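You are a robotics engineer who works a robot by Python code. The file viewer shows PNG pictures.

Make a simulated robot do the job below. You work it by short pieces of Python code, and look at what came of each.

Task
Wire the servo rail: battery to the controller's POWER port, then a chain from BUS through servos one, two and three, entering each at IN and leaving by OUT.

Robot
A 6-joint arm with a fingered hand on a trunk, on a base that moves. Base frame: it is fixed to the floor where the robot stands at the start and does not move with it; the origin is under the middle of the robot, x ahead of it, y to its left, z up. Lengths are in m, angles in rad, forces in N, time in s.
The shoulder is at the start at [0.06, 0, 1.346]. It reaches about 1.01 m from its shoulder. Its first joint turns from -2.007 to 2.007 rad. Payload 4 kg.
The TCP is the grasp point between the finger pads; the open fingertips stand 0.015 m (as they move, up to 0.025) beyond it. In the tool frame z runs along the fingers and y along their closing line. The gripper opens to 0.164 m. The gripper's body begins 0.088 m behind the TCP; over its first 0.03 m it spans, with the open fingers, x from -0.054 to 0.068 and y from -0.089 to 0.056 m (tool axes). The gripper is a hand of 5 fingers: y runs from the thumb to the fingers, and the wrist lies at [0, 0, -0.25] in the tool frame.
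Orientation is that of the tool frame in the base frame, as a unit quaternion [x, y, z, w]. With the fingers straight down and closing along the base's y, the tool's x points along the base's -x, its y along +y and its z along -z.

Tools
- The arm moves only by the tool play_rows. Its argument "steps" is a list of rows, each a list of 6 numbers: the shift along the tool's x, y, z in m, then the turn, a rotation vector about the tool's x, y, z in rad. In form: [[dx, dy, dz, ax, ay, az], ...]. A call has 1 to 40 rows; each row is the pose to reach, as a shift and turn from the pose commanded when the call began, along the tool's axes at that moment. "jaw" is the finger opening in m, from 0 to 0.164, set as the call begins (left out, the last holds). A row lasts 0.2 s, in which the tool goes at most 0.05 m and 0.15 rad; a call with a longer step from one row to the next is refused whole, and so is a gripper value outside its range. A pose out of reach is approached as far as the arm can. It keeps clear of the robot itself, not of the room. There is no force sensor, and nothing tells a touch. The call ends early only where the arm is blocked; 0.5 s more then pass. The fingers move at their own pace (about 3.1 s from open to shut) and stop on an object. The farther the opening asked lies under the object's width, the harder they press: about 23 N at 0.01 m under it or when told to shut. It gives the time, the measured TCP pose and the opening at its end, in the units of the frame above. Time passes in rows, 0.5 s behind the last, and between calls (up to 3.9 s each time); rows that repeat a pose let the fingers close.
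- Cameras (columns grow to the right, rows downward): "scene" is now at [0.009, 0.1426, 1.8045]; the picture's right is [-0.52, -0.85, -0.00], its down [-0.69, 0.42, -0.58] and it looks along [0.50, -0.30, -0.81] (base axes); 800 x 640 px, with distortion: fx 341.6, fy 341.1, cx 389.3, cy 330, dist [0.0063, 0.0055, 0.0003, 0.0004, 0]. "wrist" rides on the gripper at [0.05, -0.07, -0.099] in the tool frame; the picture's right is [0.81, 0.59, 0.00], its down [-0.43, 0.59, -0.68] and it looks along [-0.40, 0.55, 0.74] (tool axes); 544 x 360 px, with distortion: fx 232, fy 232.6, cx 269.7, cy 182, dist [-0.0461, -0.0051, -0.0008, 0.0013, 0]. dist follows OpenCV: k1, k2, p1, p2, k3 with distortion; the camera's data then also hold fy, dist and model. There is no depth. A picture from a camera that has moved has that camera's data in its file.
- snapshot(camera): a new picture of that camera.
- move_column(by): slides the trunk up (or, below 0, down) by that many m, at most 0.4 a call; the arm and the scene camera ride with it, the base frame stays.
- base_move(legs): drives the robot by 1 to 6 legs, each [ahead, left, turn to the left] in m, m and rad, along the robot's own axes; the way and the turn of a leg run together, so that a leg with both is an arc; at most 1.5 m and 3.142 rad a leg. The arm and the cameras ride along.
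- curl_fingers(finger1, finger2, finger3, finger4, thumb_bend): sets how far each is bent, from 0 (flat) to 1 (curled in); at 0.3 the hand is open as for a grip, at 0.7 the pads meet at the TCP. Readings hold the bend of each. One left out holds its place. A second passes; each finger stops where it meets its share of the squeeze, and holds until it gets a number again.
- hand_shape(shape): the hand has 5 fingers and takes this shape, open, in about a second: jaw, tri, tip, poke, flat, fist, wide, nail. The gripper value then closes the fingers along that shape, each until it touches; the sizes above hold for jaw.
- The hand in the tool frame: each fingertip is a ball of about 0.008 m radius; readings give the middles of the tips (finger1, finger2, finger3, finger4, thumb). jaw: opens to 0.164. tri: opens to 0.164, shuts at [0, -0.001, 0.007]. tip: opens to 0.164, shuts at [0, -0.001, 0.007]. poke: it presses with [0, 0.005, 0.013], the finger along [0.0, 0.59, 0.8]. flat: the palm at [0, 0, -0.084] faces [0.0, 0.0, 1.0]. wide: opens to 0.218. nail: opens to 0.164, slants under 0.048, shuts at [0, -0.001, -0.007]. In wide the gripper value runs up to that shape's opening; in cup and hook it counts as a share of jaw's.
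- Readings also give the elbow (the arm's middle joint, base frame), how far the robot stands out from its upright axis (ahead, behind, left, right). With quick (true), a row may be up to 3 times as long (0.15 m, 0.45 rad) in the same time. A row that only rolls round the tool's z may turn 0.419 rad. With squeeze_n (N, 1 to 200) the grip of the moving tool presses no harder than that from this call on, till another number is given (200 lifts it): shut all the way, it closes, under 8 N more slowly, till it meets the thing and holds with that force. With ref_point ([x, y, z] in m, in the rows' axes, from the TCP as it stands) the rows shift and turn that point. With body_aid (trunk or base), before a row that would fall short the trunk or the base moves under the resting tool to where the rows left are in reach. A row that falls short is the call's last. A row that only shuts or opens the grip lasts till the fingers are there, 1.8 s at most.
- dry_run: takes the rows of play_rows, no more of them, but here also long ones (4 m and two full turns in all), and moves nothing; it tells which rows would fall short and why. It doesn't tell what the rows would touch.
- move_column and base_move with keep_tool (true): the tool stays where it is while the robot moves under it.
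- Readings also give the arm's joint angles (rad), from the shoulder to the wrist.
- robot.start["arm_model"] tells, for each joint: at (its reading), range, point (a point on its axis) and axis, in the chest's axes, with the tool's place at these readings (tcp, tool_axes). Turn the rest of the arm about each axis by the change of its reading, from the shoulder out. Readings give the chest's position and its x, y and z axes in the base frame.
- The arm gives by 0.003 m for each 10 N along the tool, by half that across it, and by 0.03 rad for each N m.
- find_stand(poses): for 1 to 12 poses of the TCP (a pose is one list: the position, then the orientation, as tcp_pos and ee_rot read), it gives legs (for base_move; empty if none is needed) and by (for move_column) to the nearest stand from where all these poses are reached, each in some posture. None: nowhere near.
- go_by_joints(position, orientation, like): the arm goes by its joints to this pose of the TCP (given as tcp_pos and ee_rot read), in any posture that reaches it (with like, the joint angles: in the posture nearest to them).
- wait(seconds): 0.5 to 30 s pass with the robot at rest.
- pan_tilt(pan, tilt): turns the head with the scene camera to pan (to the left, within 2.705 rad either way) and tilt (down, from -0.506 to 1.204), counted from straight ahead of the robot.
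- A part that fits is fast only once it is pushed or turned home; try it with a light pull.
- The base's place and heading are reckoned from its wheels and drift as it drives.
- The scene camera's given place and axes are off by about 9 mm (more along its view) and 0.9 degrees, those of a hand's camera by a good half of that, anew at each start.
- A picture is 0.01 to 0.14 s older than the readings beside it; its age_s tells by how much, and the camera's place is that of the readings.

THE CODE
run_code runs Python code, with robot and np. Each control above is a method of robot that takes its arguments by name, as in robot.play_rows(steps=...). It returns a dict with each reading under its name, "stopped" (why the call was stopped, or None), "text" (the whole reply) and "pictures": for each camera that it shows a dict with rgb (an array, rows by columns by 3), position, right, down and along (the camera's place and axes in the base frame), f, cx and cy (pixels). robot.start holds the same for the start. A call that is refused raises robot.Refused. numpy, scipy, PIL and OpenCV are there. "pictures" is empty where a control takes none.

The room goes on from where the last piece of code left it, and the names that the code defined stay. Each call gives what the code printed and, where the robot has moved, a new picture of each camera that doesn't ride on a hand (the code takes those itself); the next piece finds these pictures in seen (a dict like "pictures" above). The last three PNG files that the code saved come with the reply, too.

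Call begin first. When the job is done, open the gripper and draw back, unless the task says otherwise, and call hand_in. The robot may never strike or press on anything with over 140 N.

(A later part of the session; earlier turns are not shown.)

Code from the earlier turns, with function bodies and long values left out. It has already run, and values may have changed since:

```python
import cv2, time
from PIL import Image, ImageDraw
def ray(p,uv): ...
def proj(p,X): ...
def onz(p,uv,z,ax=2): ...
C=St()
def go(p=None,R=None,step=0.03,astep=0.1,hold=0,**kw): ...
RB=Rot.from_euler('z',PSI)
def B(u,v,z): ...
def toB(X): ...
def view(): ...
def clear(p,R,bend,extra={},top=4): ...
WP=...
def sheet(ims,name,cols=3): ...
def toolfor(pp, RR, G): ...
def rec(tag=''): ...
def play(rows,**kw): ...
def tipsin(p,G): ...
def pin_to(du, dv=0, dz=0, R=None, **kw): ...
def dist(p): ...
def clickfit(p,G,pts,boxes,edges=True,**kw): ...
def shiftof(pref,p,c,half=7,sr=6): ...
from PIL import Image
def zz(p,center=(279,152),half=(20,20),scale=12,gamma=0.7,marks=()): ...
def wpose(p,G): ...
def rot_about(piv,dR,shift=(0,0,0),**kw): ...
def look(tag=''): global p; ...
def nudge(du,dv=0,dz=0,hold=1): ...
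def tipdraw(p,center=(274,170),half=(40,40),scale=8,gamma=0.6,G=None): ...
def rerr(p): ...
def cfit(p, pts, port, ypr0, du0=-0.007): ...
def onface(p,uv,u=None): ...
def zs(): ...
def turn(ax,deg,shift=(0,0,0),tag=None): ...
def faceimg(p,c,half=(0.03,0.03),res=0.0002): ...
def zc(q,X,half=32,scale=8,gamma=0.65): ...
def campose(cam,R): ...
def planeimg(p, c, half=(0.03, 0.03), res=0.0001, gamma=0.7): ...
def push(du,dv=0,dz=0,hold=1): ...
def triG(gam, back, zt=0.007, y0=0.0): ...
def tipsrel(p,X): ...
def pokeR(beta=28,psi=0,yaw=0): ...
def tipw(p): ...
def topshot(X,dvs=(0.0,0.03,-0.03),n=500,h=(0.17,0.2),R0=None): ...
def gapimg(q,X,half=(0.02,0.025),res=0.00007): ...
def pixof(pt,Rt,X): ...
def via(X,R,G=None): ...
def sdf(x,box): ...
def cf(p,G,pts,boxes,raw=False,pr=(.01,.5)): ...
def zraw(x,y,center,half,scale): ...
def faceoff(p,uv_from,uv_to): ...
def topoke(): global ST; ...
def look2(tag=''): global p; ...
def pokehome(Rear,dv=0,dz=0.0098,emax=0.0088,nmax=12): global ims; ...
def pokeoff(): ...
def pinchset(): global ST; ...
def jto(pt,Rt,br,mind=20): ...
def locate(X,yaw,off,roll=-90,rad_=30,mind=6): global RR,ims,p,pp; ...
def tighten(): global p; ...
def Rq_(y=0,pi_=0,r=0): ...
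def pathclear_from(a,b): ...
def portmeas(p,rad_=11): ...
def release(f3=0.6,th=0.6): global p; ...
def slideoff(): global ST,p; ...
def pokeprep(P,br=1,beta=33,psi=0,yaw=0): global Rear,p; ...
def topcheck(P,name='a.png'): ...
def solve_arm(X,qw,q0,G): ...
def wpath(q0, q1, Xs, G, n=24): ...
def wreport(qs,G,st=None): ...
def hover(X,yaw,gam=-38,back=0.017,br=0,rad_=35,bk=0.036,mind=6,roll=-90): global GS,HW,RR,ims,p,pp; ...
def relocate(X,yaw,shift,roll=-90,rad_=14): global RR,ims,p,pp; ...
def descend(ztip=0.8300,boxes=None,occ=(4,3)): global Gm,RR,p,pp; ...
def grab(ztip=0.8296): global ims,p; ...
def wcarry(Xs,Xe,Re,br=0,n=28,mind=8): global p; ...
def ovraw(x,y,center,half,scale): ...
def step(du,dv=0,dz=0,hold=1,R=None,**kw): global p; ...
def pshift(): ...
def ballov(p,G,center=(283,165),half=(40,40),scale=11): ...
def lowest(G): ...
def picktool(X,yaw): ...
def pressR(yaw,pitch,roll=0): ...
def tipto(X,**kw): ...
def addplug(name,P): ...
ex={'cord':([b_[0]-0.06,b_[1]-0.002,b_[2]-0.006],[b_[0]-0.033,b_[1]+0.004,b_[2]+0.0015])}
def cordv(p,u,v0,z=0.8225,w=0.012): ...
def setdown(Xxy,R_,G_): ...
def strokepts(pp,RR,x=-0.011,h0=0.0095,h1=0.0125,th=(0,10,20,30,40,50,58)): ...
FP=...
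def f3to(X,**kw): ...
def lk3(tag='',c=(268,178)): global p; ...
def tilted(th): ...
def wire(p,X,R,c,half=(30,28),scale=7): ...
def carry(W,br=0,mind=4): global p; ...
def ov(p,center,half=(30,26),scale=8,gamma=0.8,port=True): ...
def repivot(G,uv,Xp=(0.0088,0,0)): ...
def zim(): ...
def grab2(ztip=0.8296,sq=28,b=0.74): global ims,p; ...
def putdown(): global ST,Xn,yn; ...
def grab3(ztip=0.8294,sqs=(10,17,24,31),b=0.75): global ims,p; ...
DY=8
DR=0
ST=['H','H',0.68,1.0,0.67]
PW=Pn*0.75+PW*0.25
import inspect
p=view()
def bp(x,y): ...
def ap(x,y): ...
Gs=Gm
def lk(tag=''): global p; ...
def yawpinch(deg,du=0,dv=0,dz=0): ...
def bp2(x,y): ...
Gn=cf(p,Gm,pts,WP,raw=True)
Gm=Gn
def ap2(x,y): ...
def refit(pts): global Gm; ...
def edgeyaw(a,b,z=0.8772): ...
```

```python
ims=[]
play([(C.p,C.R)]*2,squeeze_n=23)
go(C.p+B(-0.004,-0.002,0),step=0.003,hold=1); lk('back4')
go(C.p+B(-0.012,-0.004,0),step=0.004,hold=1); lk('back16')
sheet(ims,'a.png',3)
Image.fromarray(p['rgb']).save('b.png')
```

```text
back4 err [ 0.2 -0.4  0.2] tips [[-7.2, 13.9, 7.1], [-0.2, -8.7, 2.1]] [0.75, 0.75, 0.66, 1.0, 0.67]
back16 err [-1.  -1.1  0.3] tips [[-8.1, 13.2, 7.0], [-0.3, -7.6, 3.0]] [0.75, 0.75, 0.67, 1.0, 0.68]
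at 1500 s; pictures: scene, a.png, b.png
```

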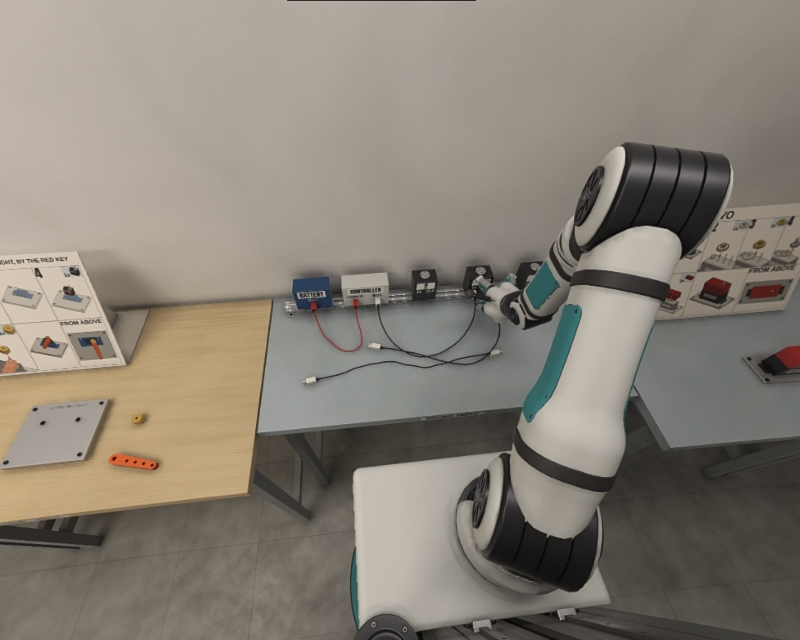

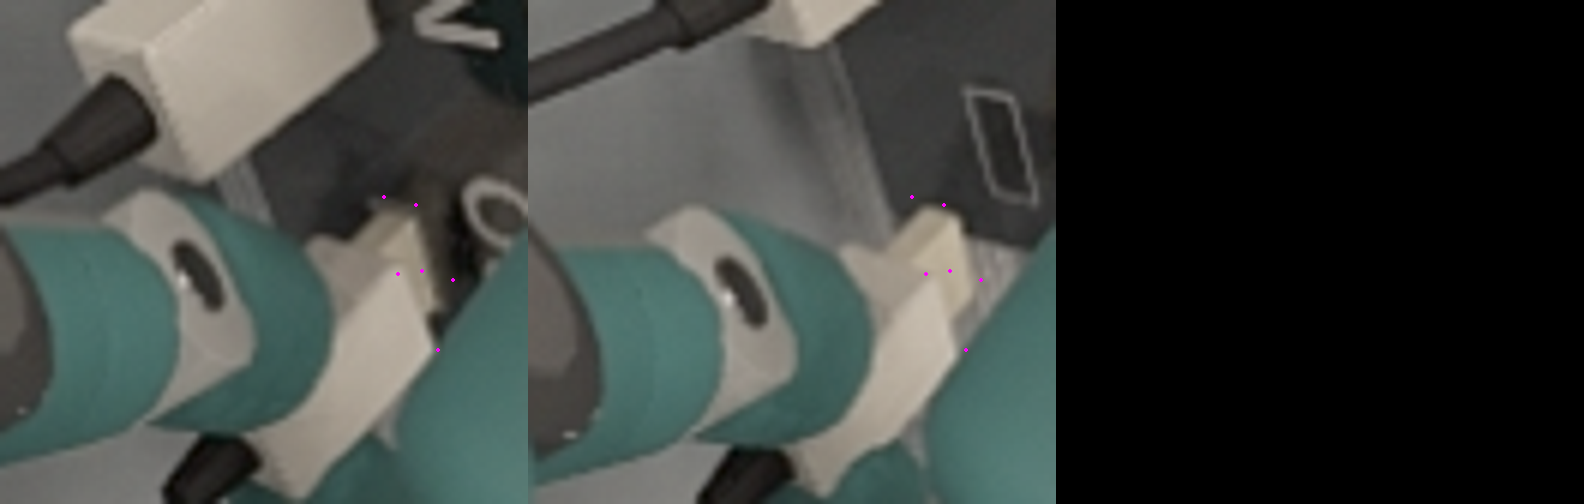

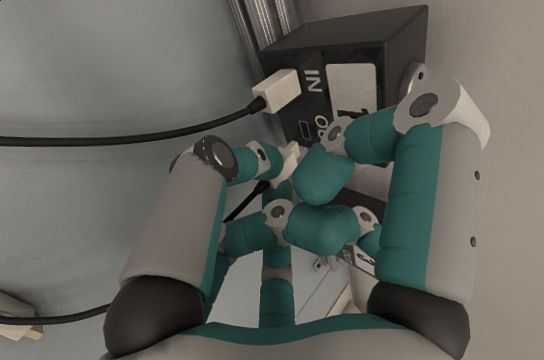

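```python
Image.fromarray(ov(p,(280,162),(36,36),13,gamma=0.8,port=False)).save('a.png')
print(DY,DR)
```

```text
8 0
at 1500 s; pictures: a.png
```

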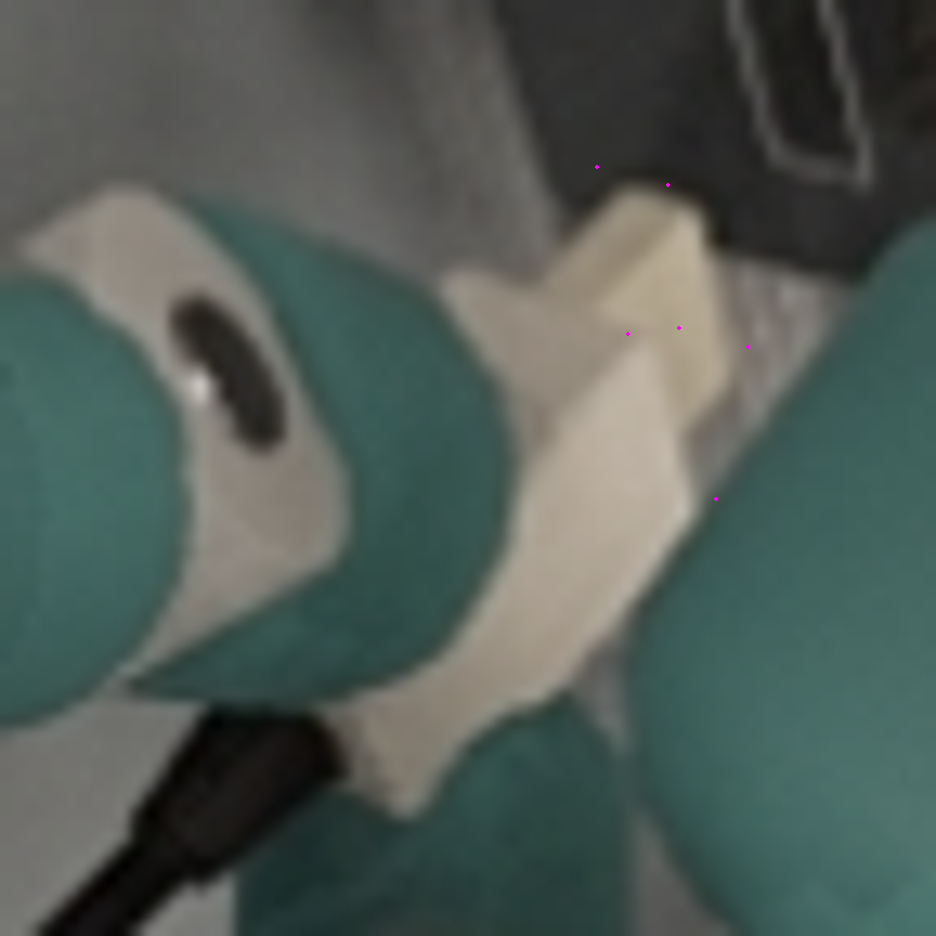

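```python
Gm=cf(p,Gm,list(zip(FP,[(697,520),(648,335),(447,268),(728,380),(700,212),(632,185),(410,822),(165,855)])),WP)
ballov(p,Gm)
```

```text
res [-0.2  0.3 -0.7 -0.4 -0.3  0.1 -0.   0.1  0.7  0.1  1.  -0.2 -0.1 -2.4  0.3  1.1] sdf [np.float64(6.8), np.float64(6.7)] sd [0.4 0.5 0.7] [2.2 2.2 1.9]
  tip [-14.3   6.6  15.8] ypr [-133.8   35.4  108.7] [[5.2, 10.5, -5.9], [-8.8, 10.3, 11.7]]
at 1500 s; pictures: none, as the robot has not moved
```

```python
def z13(x,y): return np.array([280-36+x/13-.5,162-36+y/13-.5])
Gm=cf(p,Gn,list(zip(FP,[z13(*c) for c in [(697,520),(648,335),(447,268),(728,380),(700,212),(632,185),(410,822),(165,855)]])),WP,raw=True)
Image.fromarray(ov(p,(280,162),(36,36),13,gamma=0.8,port=False)).save('a.png')
```

```text
res [ 0.1 -0.1  0.5  0.5  0.1  0.   0.2  0.  -0.6 -0.3 -1.   0.  -0.1  1.8  0.  -1.7] sdf [np.float64(5.2), np.float64(5.2)] sd [0.3 0.5 0.8] [1.8 1.  1.3]
  tip [12.4  6.6 27. ] ypr [1.4 1.3 5.9] [[-18.1, -11.3, 1.8], [-19.4, 11.3, 2.8]]
at 1500 s; pictures: a.png
```

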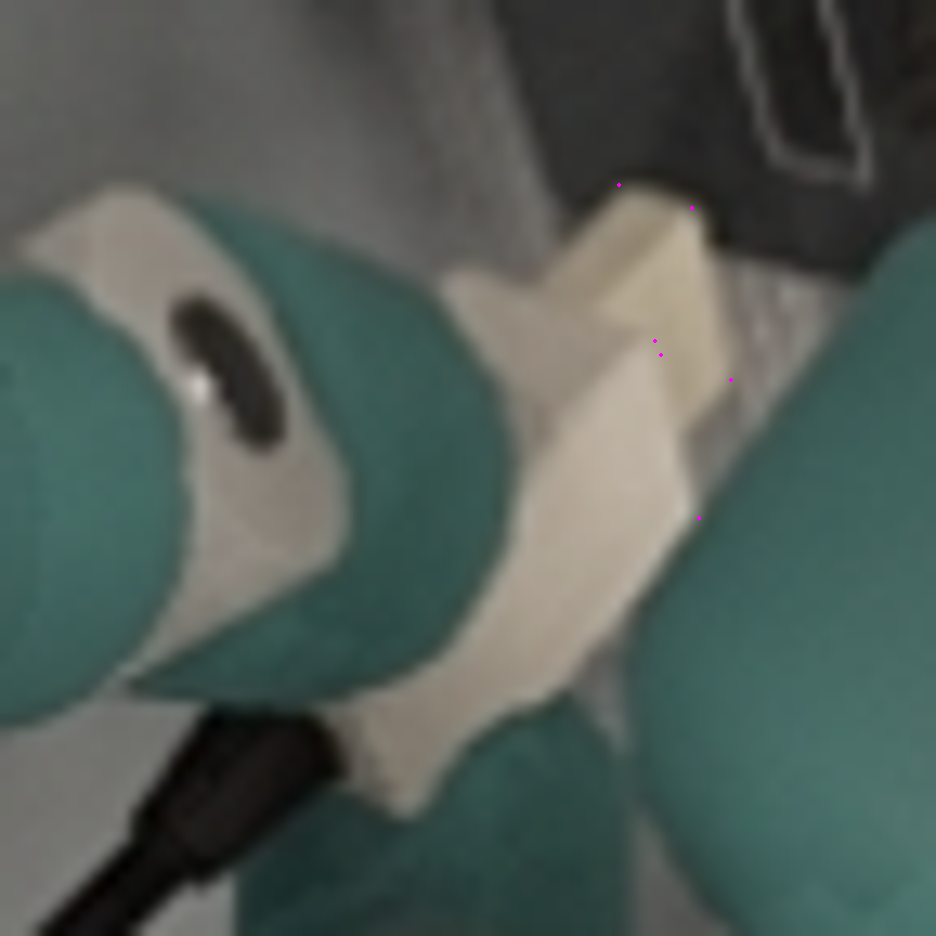

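```python
print(edgeyaw(z13(410,822),z13(697,520),z=(C.p+C.R.apply(Gm[0]+Gm[1]@[-.012,-.006,.0065]))[2]))
for nm,G,stt in (('old',Gs,['H','H',0.68,1.0,0.67]),('new',Gm,['H','H',0.67,1.0,0.69])):
    for du in (-7,-4.5,-3):
        print(nm,du,clear(*toolfor(PW+B(du*1e-3,0,0),Rq_(1.5,1,1),G),stt,extra=ex,top=6))
# real thumb tip relative to plug
print(tipsin(p,Gm)); print(Gm[1].round(3)); print(Gs[1].round(3))
```

```text
(array([ 0.7717, -0.3579,  0.8748]), array([ 0.7944, -0.3578,  0.8748]), np.float64(0.2), np.float64(22.6))
old -7 [(-4.5, 'thumb_bend.2', 'b_1in'), (-3.2, 'thumb_bend.1', 'cord'), (-1.1, 'thumb_bend.2', 'p_1in'), (7.5, 'finger1.1', 's1'), (17.3, 'thumb_bend.2', 's1'), (19.7, 'finger2.1', 's1')]
old -4.5 [(-4.7, 'thumb_bend.1', 'b_1in'), (-3.2, 'thumb_bend.1', 'cord'), (-3.2, 'thumb_bend.2', 'p_1in'), (5.1, 'finger1.1', 's1'), (14.8, 'thumb_bend.2', 's1'), (17.4, 'finger2.1', 's1')]
old -3 [(-4.7, 'thumb_bend.1', 'b_1in'), (-4.2, 'thumb_bend.2', 'p_1in'), (-3.1, 'thumb_bend.1', 'cord'), (3.6, 'finger1.1', 's1'), (13.3, 'thumb_bend.2', 's1'), (16.1, 'finger2.1', 's1')]
new -7 [(-3.8, 'thumb_bend.1', 'cord'), (-2.0, 'thumb_bend.2', 'b_1in'), (2.1, 'thumb_bend.2', 'p_1in'), (11.7, 'finger1.1', 's1'), (13.2, 'finger2.1', 's1'), (18.4, 'thumb_bend.2', 's1')]
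new -4.5 [(-3.8, 'thumb_bend.1', 'cord'), (-3.2, 'thumb_bend.1', 'b_1in'), (0.1, 'thumb_bend.2', 'p_1in'), (9.2, 'finger1.1', 's1'), (10.8, 'finger2.1', 's1'), (15.9, 'thumb_bend.2', 's1')]
new -3 [(-4.3, 'thumb_bend.1', 'b_1in'), (-3.8, 'thumb_bend.1', 'cord'), (-1.1, 'thumb_bend.2', 'p_1in'), (7.7, 'finger1.1', 's1'), (9.3, 'finger2.1', 's1'), (14.4, 'thumb_bend.2', 's1')]
[[-18.1, -11.3, 1.8], [-19.4, 11.3, 2.8]]
[[ 0.653  0.355  0.67 ]
 [ 0.164 -0.929  0.332]
 [ 0.74  -0.106 -0.665]]
[[ 0.69   0.174  0.703]
 [ 0.005 -0.972  0.235]
 [ 0.724 -0.159 -0.671]]
at 1500 s; pictures: none, as the robot has not moved
```

```python
RI=Rq_(1.0,1,0.5); ims=[]
pin_to(-0.016,0,0,step=0.004,astep=0.03,hold=2); p=view()
Image.fromarray(ov(p,(293,143),(26,26),17,gamma=0.6,port=True)).save('a.png')
Image.fromarray(ov(p,(270,150),(50,50),9,gamma=0.7,port=False)).save('b.png')
print((p['tips'][[2,4]]*1e3).round(1).tolist(), C.r['joints'] if 'joints' in C.r else C.r.keys())
```

```text
[[-8.1, 13.2, 7.0], [-0.3, -7.6, 3.0]] dict_keys(['stopped', 'text', 'time_s', 'tcp_pos', 'ee_rot', 'gripper_width', 'shape', 'bend', 'fingertips', 'joint angles', 'elbow', "joints allow a turn about the tool's z of", 'trunk travel left (down, up)', 'robot x, y, heading', 'stands out', 'chest position', 'chest axes', 'head pan, tilt', 'pictures'])
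at 1501 s; pictures: scene, a.png, b.png
```

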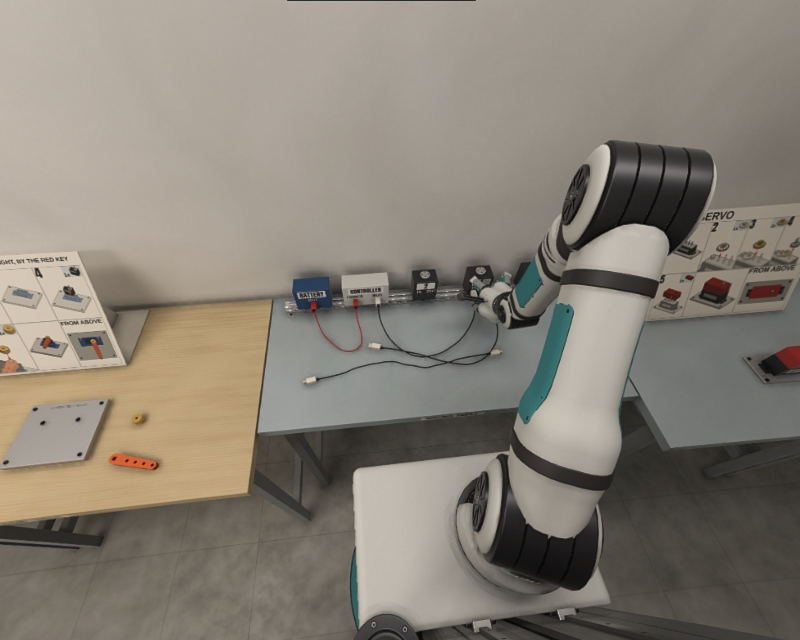

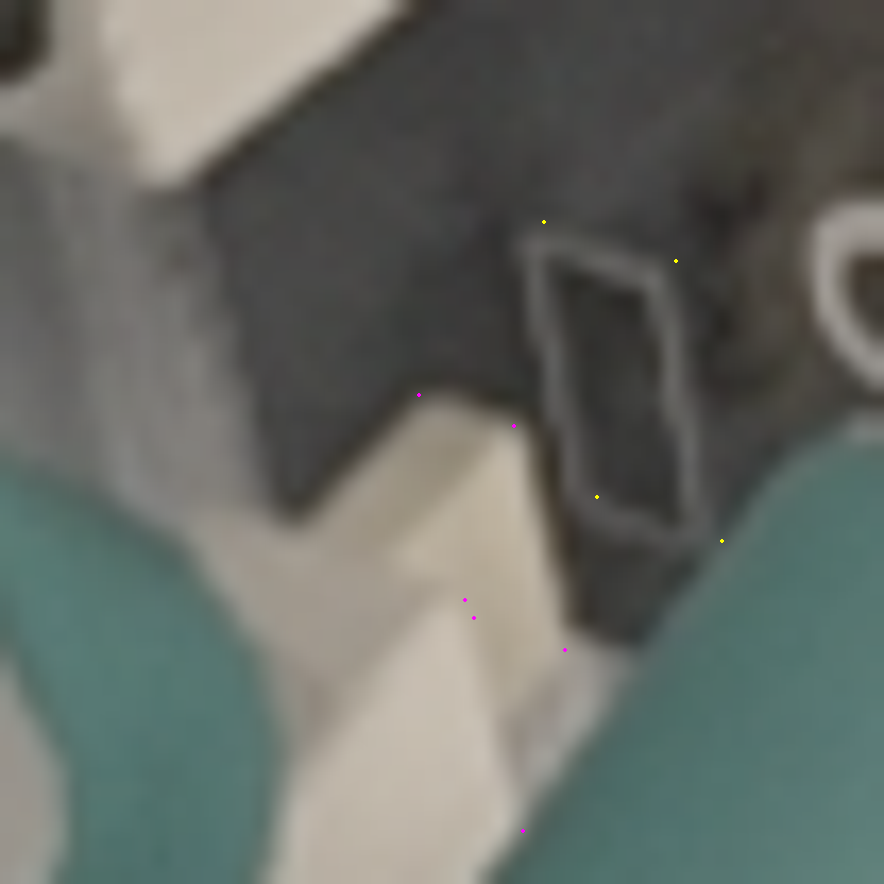

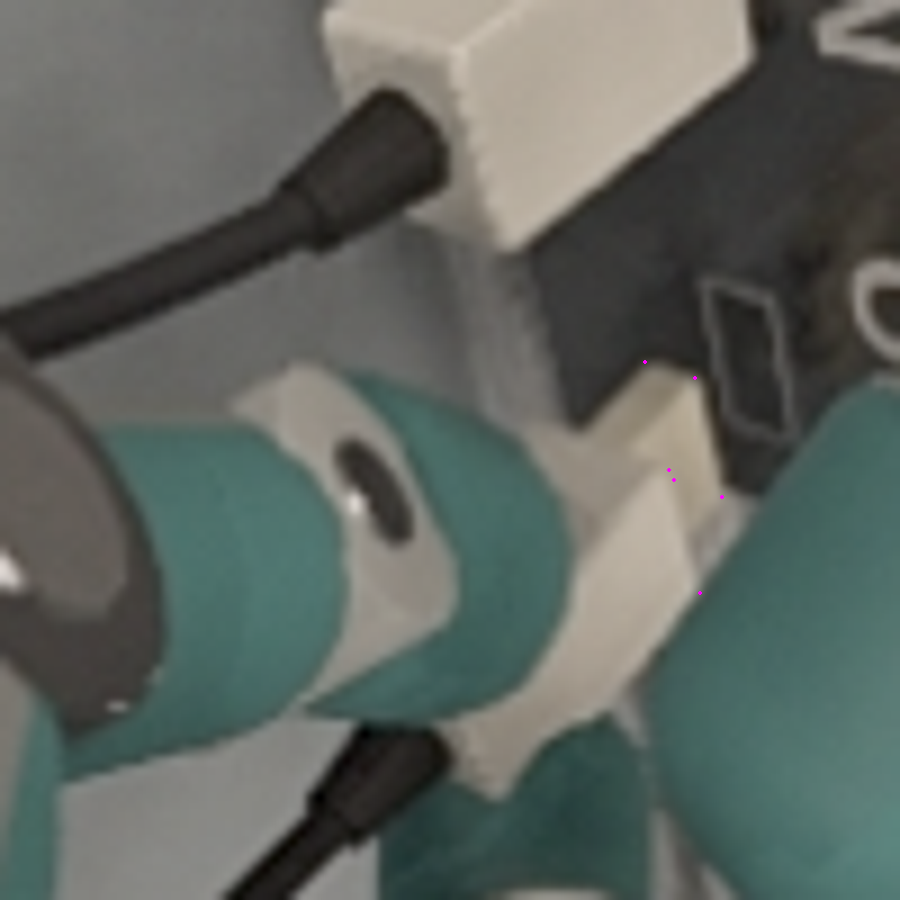

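```python
CEN=(296,140); pref=p; ims=[]
def big(c=None,s=17,h=26,port=False): Image.fromarray(ov(p,CEN if c is None else c,(h,h),s,gamma=0.6,port=port)).save('b.png')
step(-13,0,-0.5); step(-11.0,0,-0.5); step(-10.0,0,-0.5)
sheet(ims,'a.png',3); big()
```

```text
(-13, 0, -0.5) err [-1.7 -0.3 -1. ] tips [[-8.1, 13.2, 7.0], [-0.3, -7.6, 3.0]] shift [-0.2  0.2]
(-11.0, 0, -0.5) err [-1.  -0.6 -0.3] tips [[-8.1, 13.2, 7.0], [-0.3, -7.6, 3.0]] shift [-0.2  0.2]
(-10.0, 0, -0.5) err [-0.9 -0.7 -0.1] tips [[-8.1, 13.2, 7.0], [-0.3, -7.6, 3.0]] shift [-0.2  0.2]
at 1503 s; pictures: scene, a.png, b.png
```

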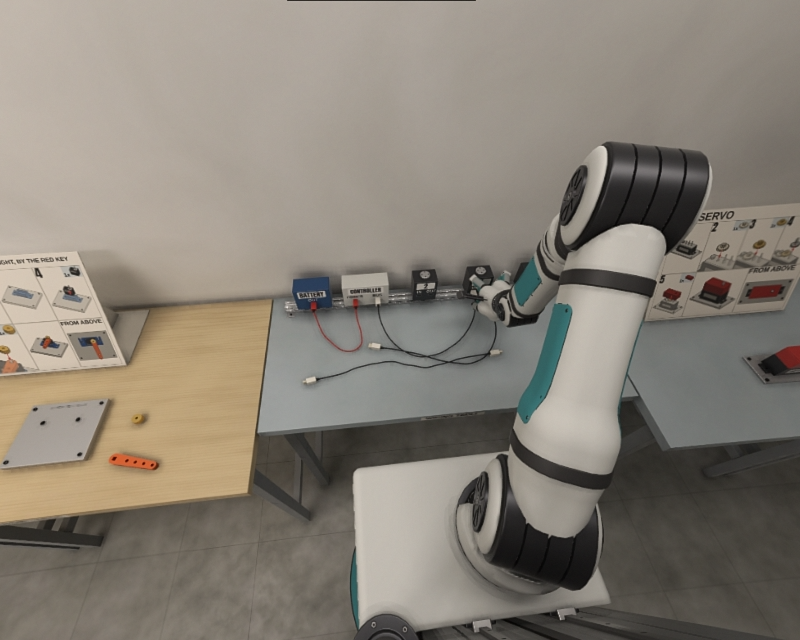

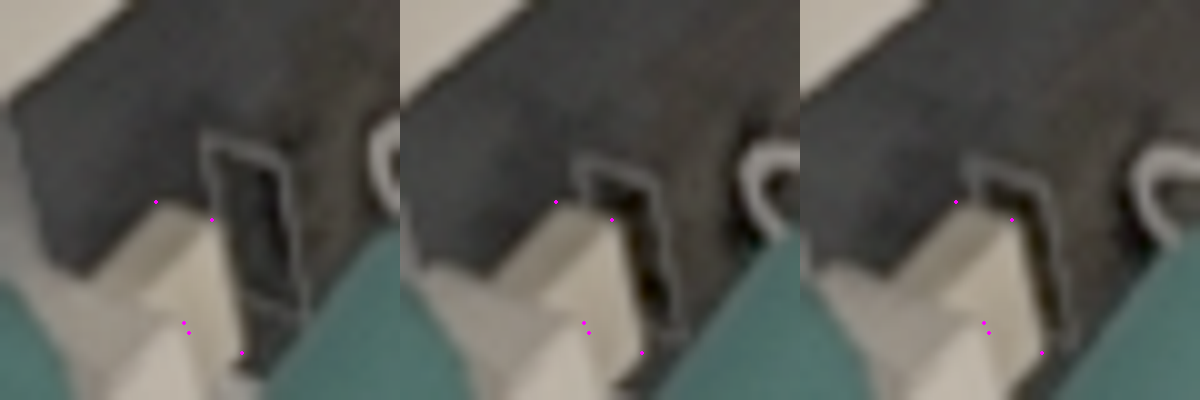

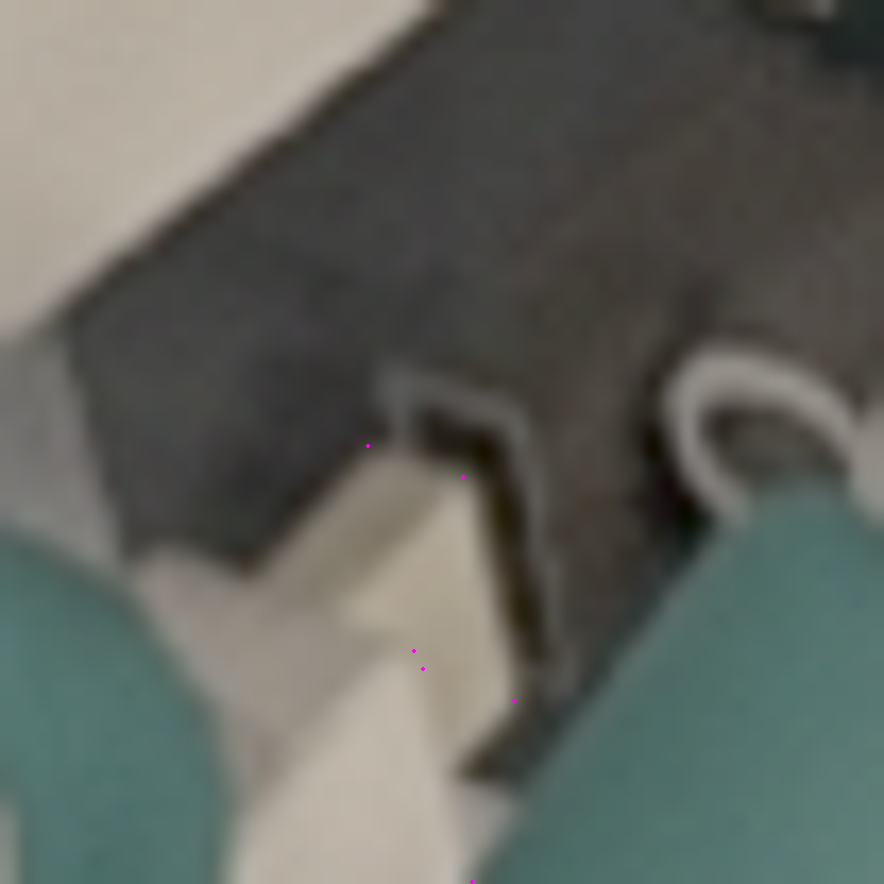

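```python
ims=[]
step(-8.3,0.2,-0.5); step(-7.0,0.2,-0.5); step(-5.7,0.2,-0.5)
sheet(ims,'a.png',3); big()
```

```text
(-8.3, 0.2, -0.5) err [-1.2 -0.7  0.7] tips [[-8.1, 13.2, 7.0], [-0.3, -7.6, 3.0]] shift [-0.4  0.4]
(-7.0, 0.2, -0.5) err [-2.   0.   0.3] tips [[-8.1, 13.2, 7.0], [-0.3, -7.6, 3.0]] shift [-0.8  0.2]
(-5.7, 0.2, -0.5) err [-2.9  0.8  2. ] tips [[-9.1, 13.2, 7.1], [-0.3, -7.6, 3.0]] shift [-1.2  0.2]
at 1505 s; pictures: scene, a.png, b.png
```

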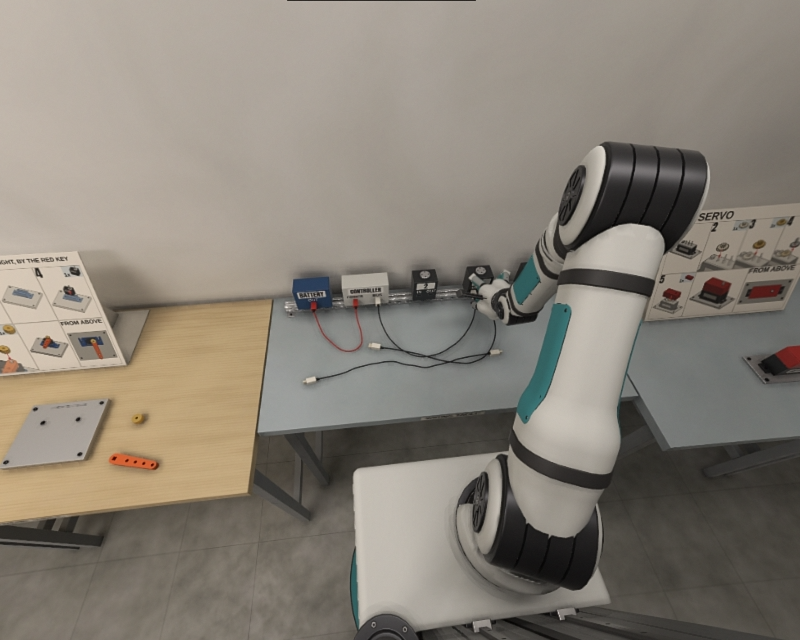

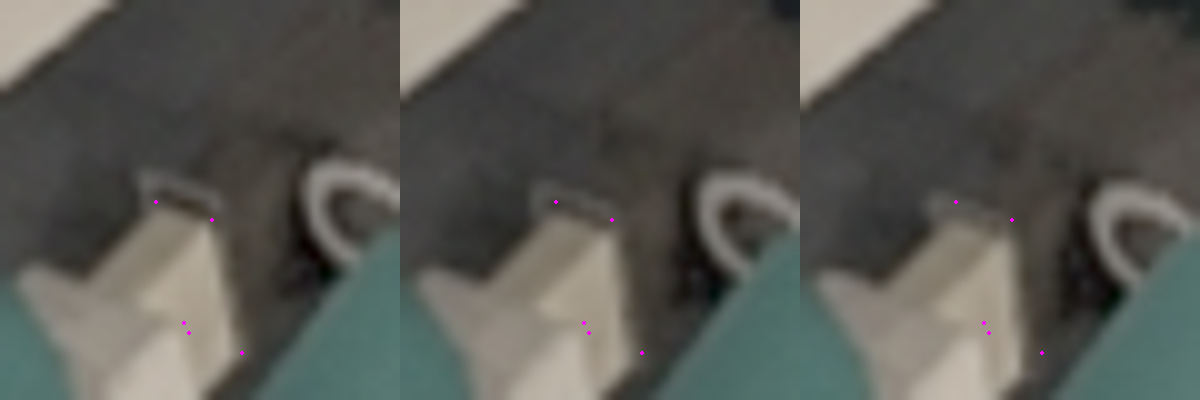

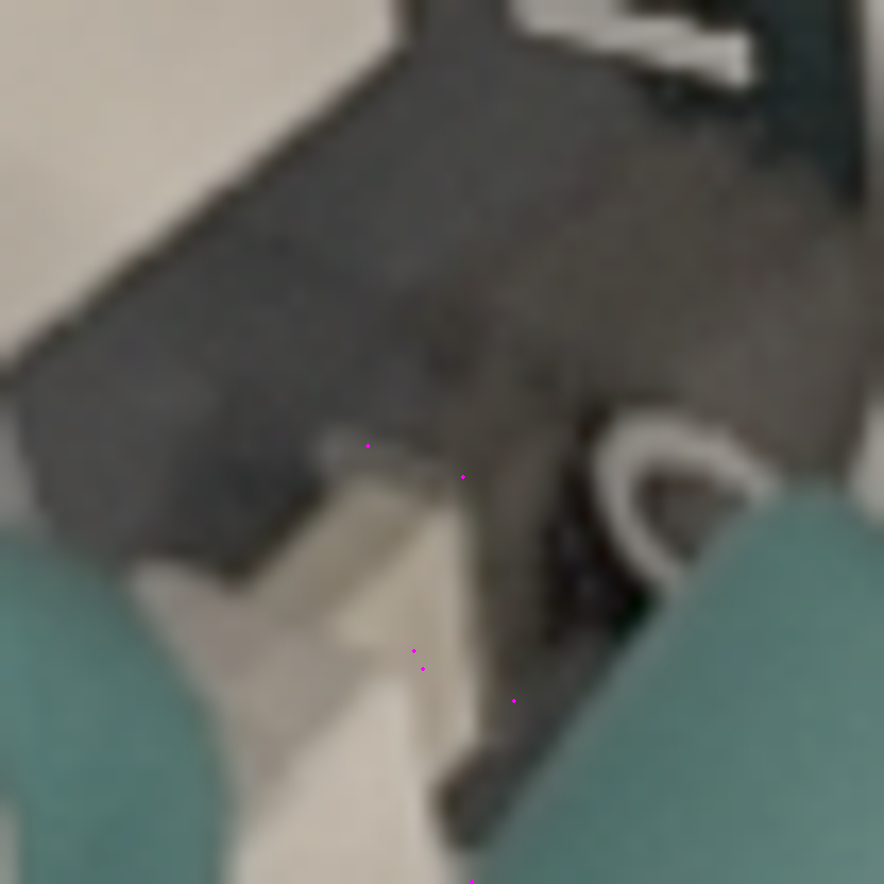

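```python
ims=[]
step(-6.2,0.2,-1.6); step(-6.2,0.2,-2.6)
sheet(ims,'a.png',3); big()
```

```text
(-6.2, 0.2, -1.6) err [-2.7  0.2  1.1] tips [[-9.1, 13.2, 7.1], [-0.3, -7.6, 3.0]] shift [-1.4  0. ]
(-6.2, 0.2, -2.6) err [-1.5  0.5  0.7] tips [[-9.1, 13.2, 7.1], [-0.3, -7.6, 3.0]] shift [-2.   0.2]
at 1506 s; pictures: scene, a.png, b.png
```

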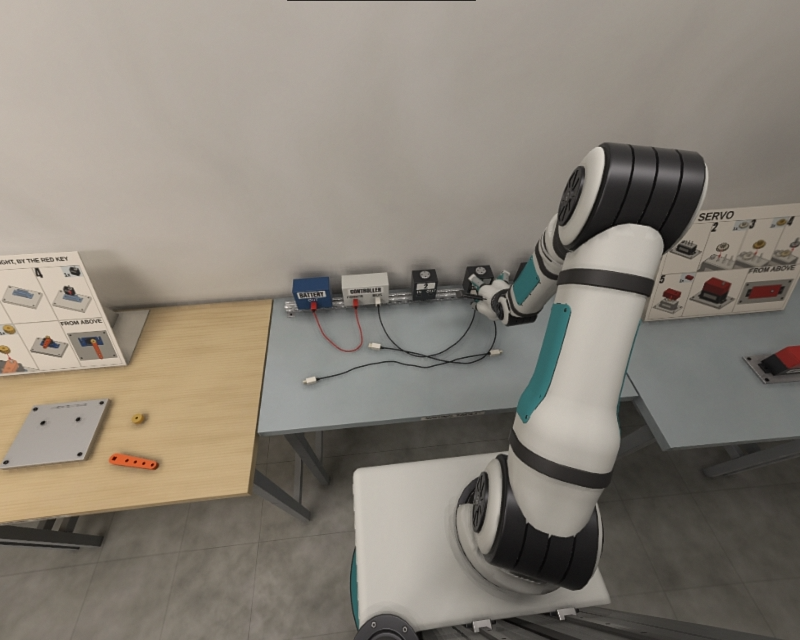

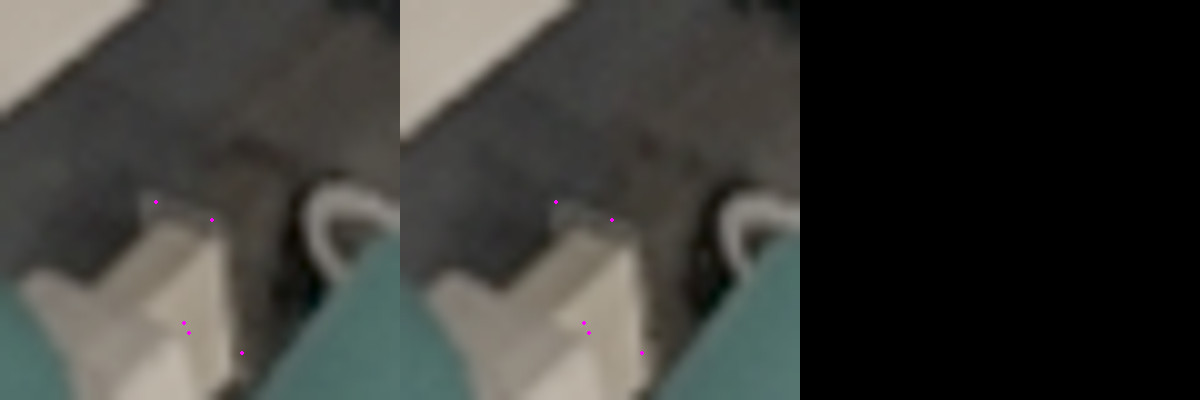

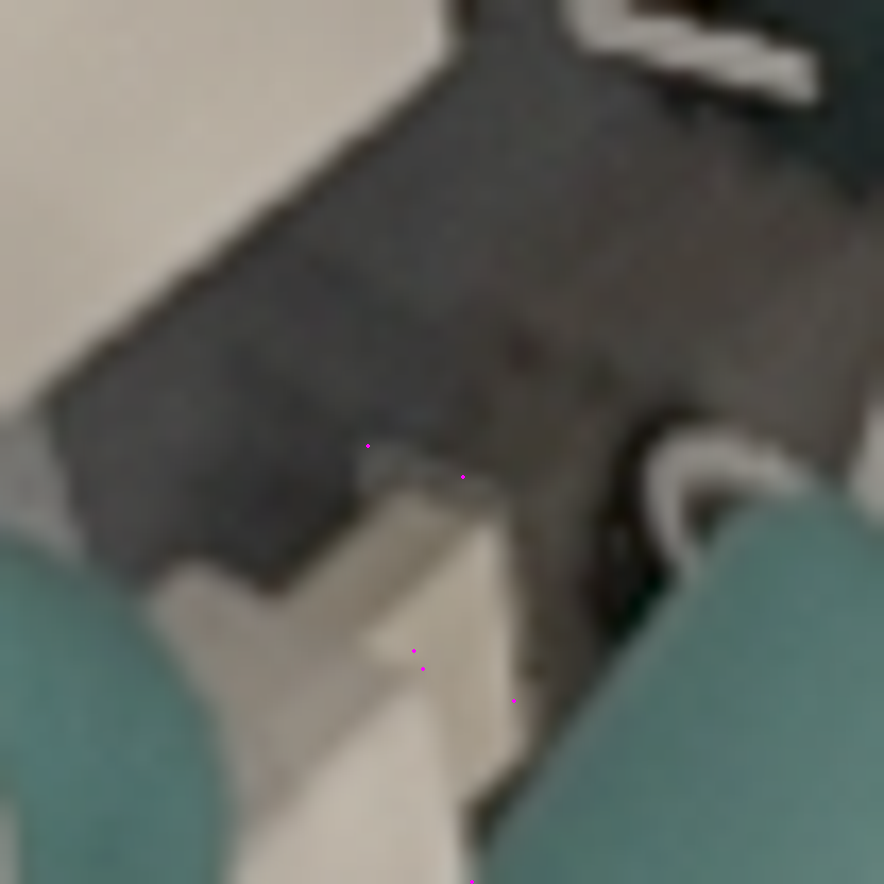

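```python
ims=[]
step(-8,0.2,-0.8); step(-14,0.2,-0.8); step(-24,-3,-3)
big(c=tuple(np.round(proj(p,PW)).astype(int)),s=24,h=18)
Image.fromarray(ov(p,(280,162),(36,36),13,gamma=0.8,port=False)).save('a.png')
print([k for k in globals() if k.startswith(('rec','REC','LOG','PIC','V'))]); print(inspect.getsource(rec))
```

```text
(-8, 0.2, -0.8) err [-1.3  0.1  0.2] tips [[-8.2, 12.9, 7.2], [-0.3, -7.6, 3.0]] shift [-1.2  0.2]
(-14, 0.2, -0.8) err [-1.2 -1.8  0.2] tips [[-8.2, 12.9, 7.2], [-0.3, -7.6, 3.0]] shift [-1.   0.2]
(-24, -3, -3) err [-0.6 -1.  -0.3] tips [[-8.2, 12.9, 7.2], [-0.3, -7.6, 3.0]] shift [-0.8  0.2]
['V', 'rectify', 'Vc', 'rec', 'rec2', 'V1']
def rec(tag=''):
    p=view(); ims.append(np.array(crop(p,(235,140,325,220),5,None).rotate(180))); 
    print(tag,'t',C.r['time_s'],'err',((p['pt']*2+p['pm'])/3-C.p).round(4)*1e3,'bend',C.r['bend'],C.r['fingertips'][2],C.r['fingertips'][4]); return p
at 1508 s; pictures: scene, b.png, a.png
```

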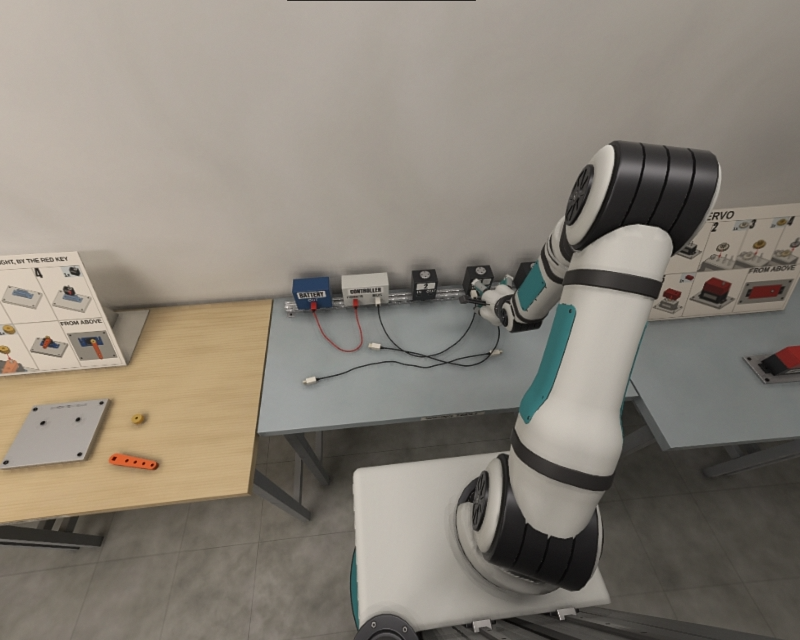

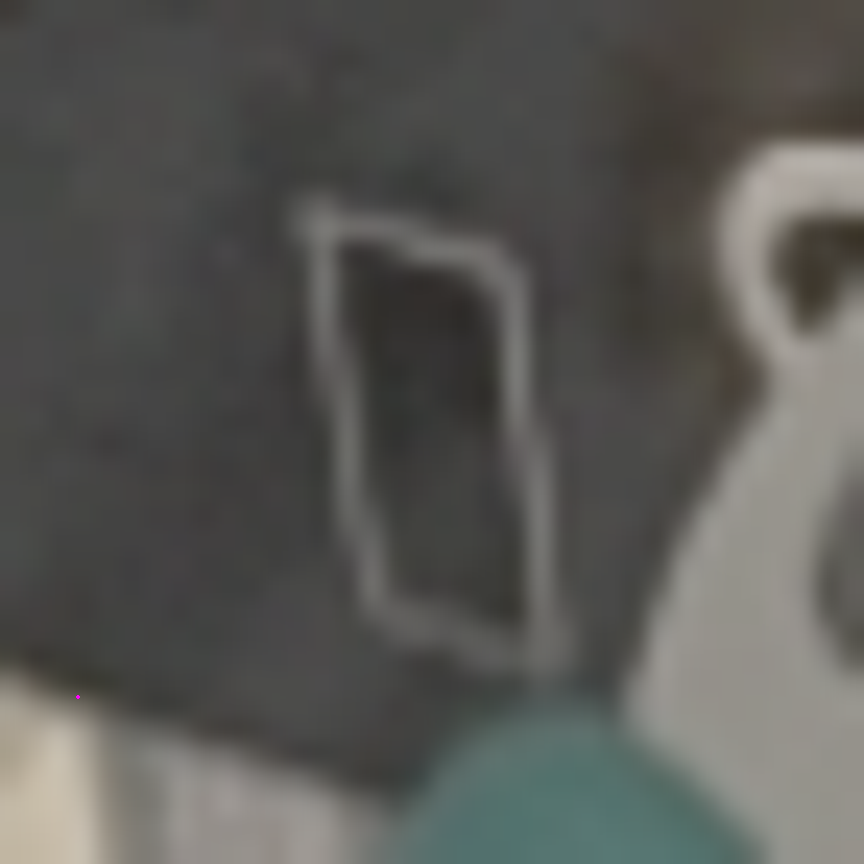

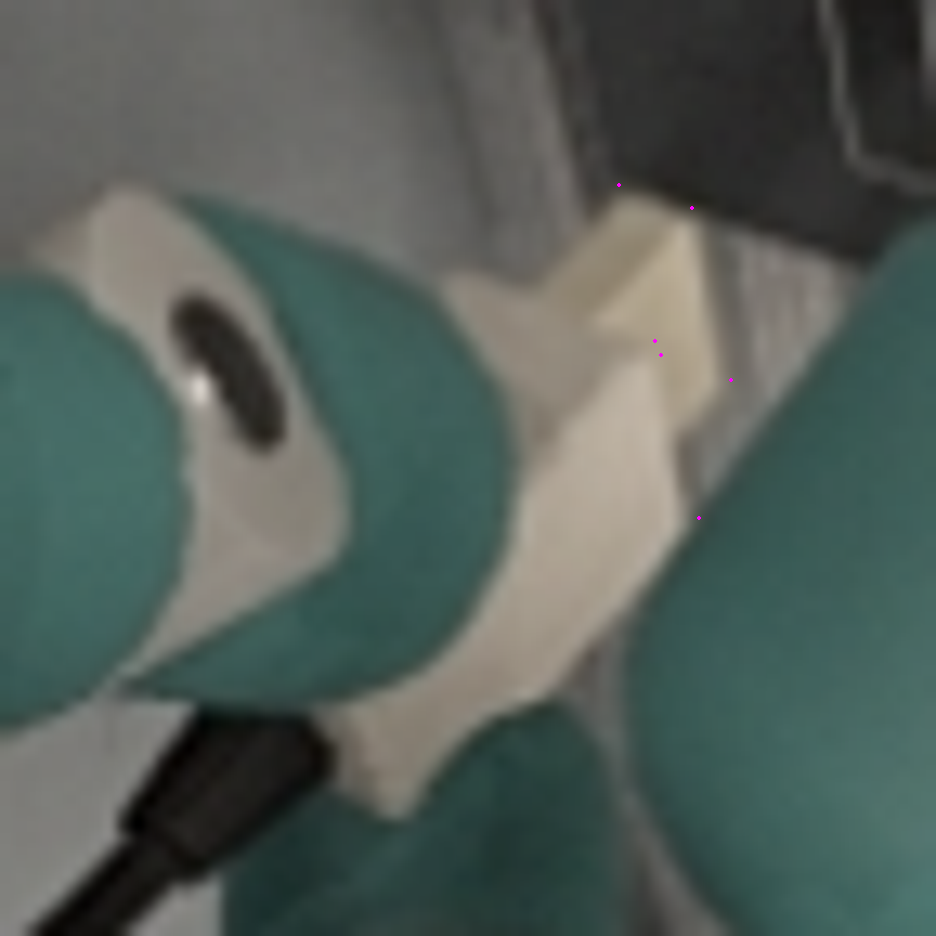

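```python
c=np.round(proj(p,PW)).astype(int)
cs=[onface(p,np.array([c[0]-18+x/24-.5,c[1]-18+y/24-.5])) for x,y in [(320,228),(512,262),(545,660),(378,615)]]
print((np.array([toB(x-PW) for x in cs])*1e3).round(1))
print('ray',toB(ray(p,proj(p,PW))[1]).round(2))
Gm=cf(p,Gm,list(zip(FP,[z13(*c) for c in [(688,527),(650,345),(447,272),(722,388),(697,217),(630,192),(403,822),(155,858)]])),WP,raw=True)
print(edgeyaw(z13(403,822),z13(688,527),z=((p['pt']+p['pm'])/2+C.R.apply(Gm[0]+Gm[1]@[-.012,-.006,.0065]))[2]))
```

```text
[[-0.   6.3 -2.9]
 [-0.   6.9  3.5]
 [-0.  -6.9  2.8]
 [-0.  -7.2 -3.1]]
ray [ 0.62 -0.59 -0.52]
res [ 0.3 -0.1  0.3  0.3  0.  -0.1  0.2  0.  -0.4 -0.  -0.9 -0.1 -0.3  2.1  0.2 -2. ] sdf [np.float64(5.0), np.float64(5.0)] sd [0.3 0.4 0.8] [1.5 1.  1.2]
  tip [12.1  6.7 26.8] ypr [0.6 1.  1.6] [[-17.5, -11.1, 1.8], [-19.2, 11.1, 2.6]]
(array([ 0.767 , -0.355 ,  0.8734]), array([ 0.7894, -0.3553,  0.8734]), np.float64(-0.7), np.float64(22.4))
at 1508 s; pictures: none, as the robot has not moved
```

```python
def faceview(p,off=(0,0),vr=(-12,24),zr=(-9,21),res=20):
    v=np.arange(vr[1],vr[0],-1/res)+off[0]; z=np.arange(zr[1],zr[0],-1/res)+off[1]; VV,ZZ=np.meshgrid(v,z)
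    X=PW+VV[...,None]*B(0,1e-3,0)+ZZ[...,None]*B(0,0,1e-3)
    uv=np.array(proj(p,X.reshape(-1,3))).reshape(len(z),len(v),2).astype(np.float32)
    return cv2.remap(p['rgb'],uv[...,0],uv[...,1],cv2.INTER_CUBIC)
def gam(a,g=0.6): return (255*(np.clip(a,0,255)/255.)**g).astype(np.uint8)
ims=[]; RI=Rq_(1,0.5,0.0)
step(-15,0,-0.3); pA=p
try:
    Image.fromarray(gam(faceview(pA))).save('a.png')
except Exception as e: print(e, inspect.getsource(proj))
```

```text
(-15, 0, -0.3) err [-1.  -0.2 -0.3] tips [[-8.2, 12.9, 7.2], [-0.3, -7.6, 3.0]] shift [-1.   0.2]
at 1509 s; pictures: scene, a.png
```

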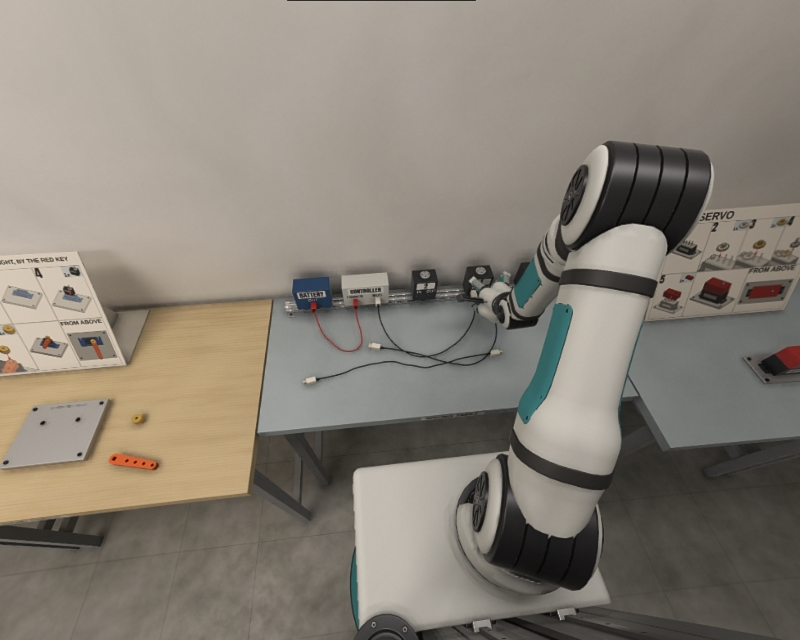

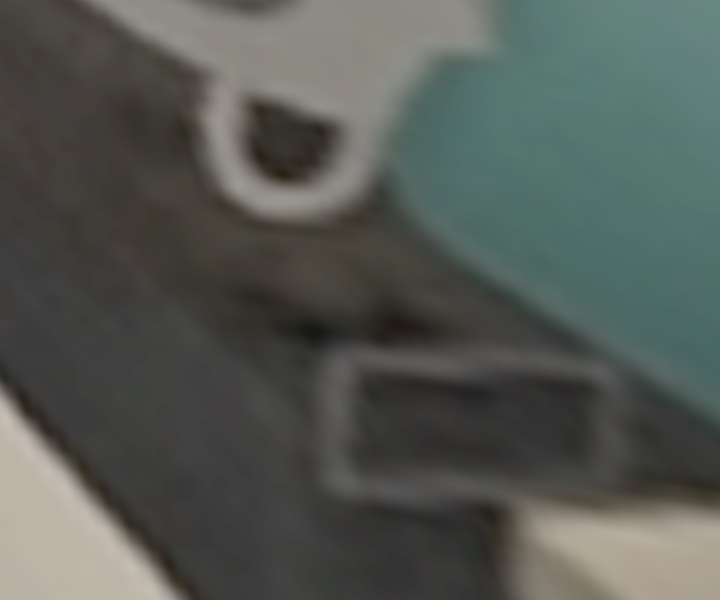

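```python
FREF=faceview(pA); TPL=FREF[135:235,190:345].astype(np.float32).mean(2); TP0=(190,135); OC=(472.5,424.5); PS=[]
def reg(p,crop_=(270,300,720,600)):
    F=faceview(p); cc=cv2.matchTemplate(F[60:320,100:440].astype(np.float32).mean(2),TPL,cv2.TM_CCOEFF_NORMED); j,i=np.unravel_index(cc.argmax(),cc.shape)
    dx,dy=i+100-TP0[0],j+60-TP0[1]; F=faceview(p,off=(-dx/20,-dy/20)); im=Image.fromarray(gam(F,0.65)); d=ImageDraw.Draw(im)
    for sx in (-1,1):
        for sy in (-1,1):
            x,y=OC[0]+sx*118,OC[1]+sy*46; d.line([x-sx*12,y,x,y,x,y-sy*12],fill=(255,255,0))
    print('   reg',dx/20,dy/20,round(float(cc.max()),2)); return np.array(im.crop(crop_))
def st2(du,dv,dz,**kw):
    step(du,dv,dz,**kw); ims.pop(); PS.append(p); ims.append(reg(p))
pref=p; ims=[reg(p)]
for du in (-12,-10.8,-10,-9.2,-8.4): st2(du,0.2,-0.6)
sheet(ims,'a.png',3)
```

```text
reg 0.0 0.0 1.0
(-12, 0.2, -0.6) err [-2.1  0.1 -0. ] tips [[-8.2, 12.9, 7.2], [-0.3, -7.6, 3.0]] shift [-0.2  0.2]
   reg 0.55 0.95 0.98
(-10.8, 0.2, -0.6) err [-1.2 -0.4  0.3] tips [[-8.2, 12.9, 7.2], [-0.3, -7.6, 3.0]] shift [-0.2  0.2]
   reg 1.15 0.4 0.95
(-10, 0.2, -0.6) err [-1.3  0.7  0.2] tips [[-8.2, 12.9, 7.2], [-0.3, -7.6, 3.0]] shift [-0.2  0.2]
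   reg -0.55 -0.55 0.91
(-9.2, 0.2, -0.6) err [-0.6  0.   0.6] tips [[-8.2, 12.9, 7.2], [-0.3, -7.6, 3.0]] shift [-0.4  0.2]
   reg -0.7 -1.6 0.93
(-8.4, 0.2, -0.6) err [-1.  -0.5  0.9] tips [[-8.4, 12.8, 6.2], [-0.3, -7.6, 3.0]] shift [-0.4  0.2]
   reg 1.15 0.15 0.92
at 1511 s; pictures: scene, a.png
```

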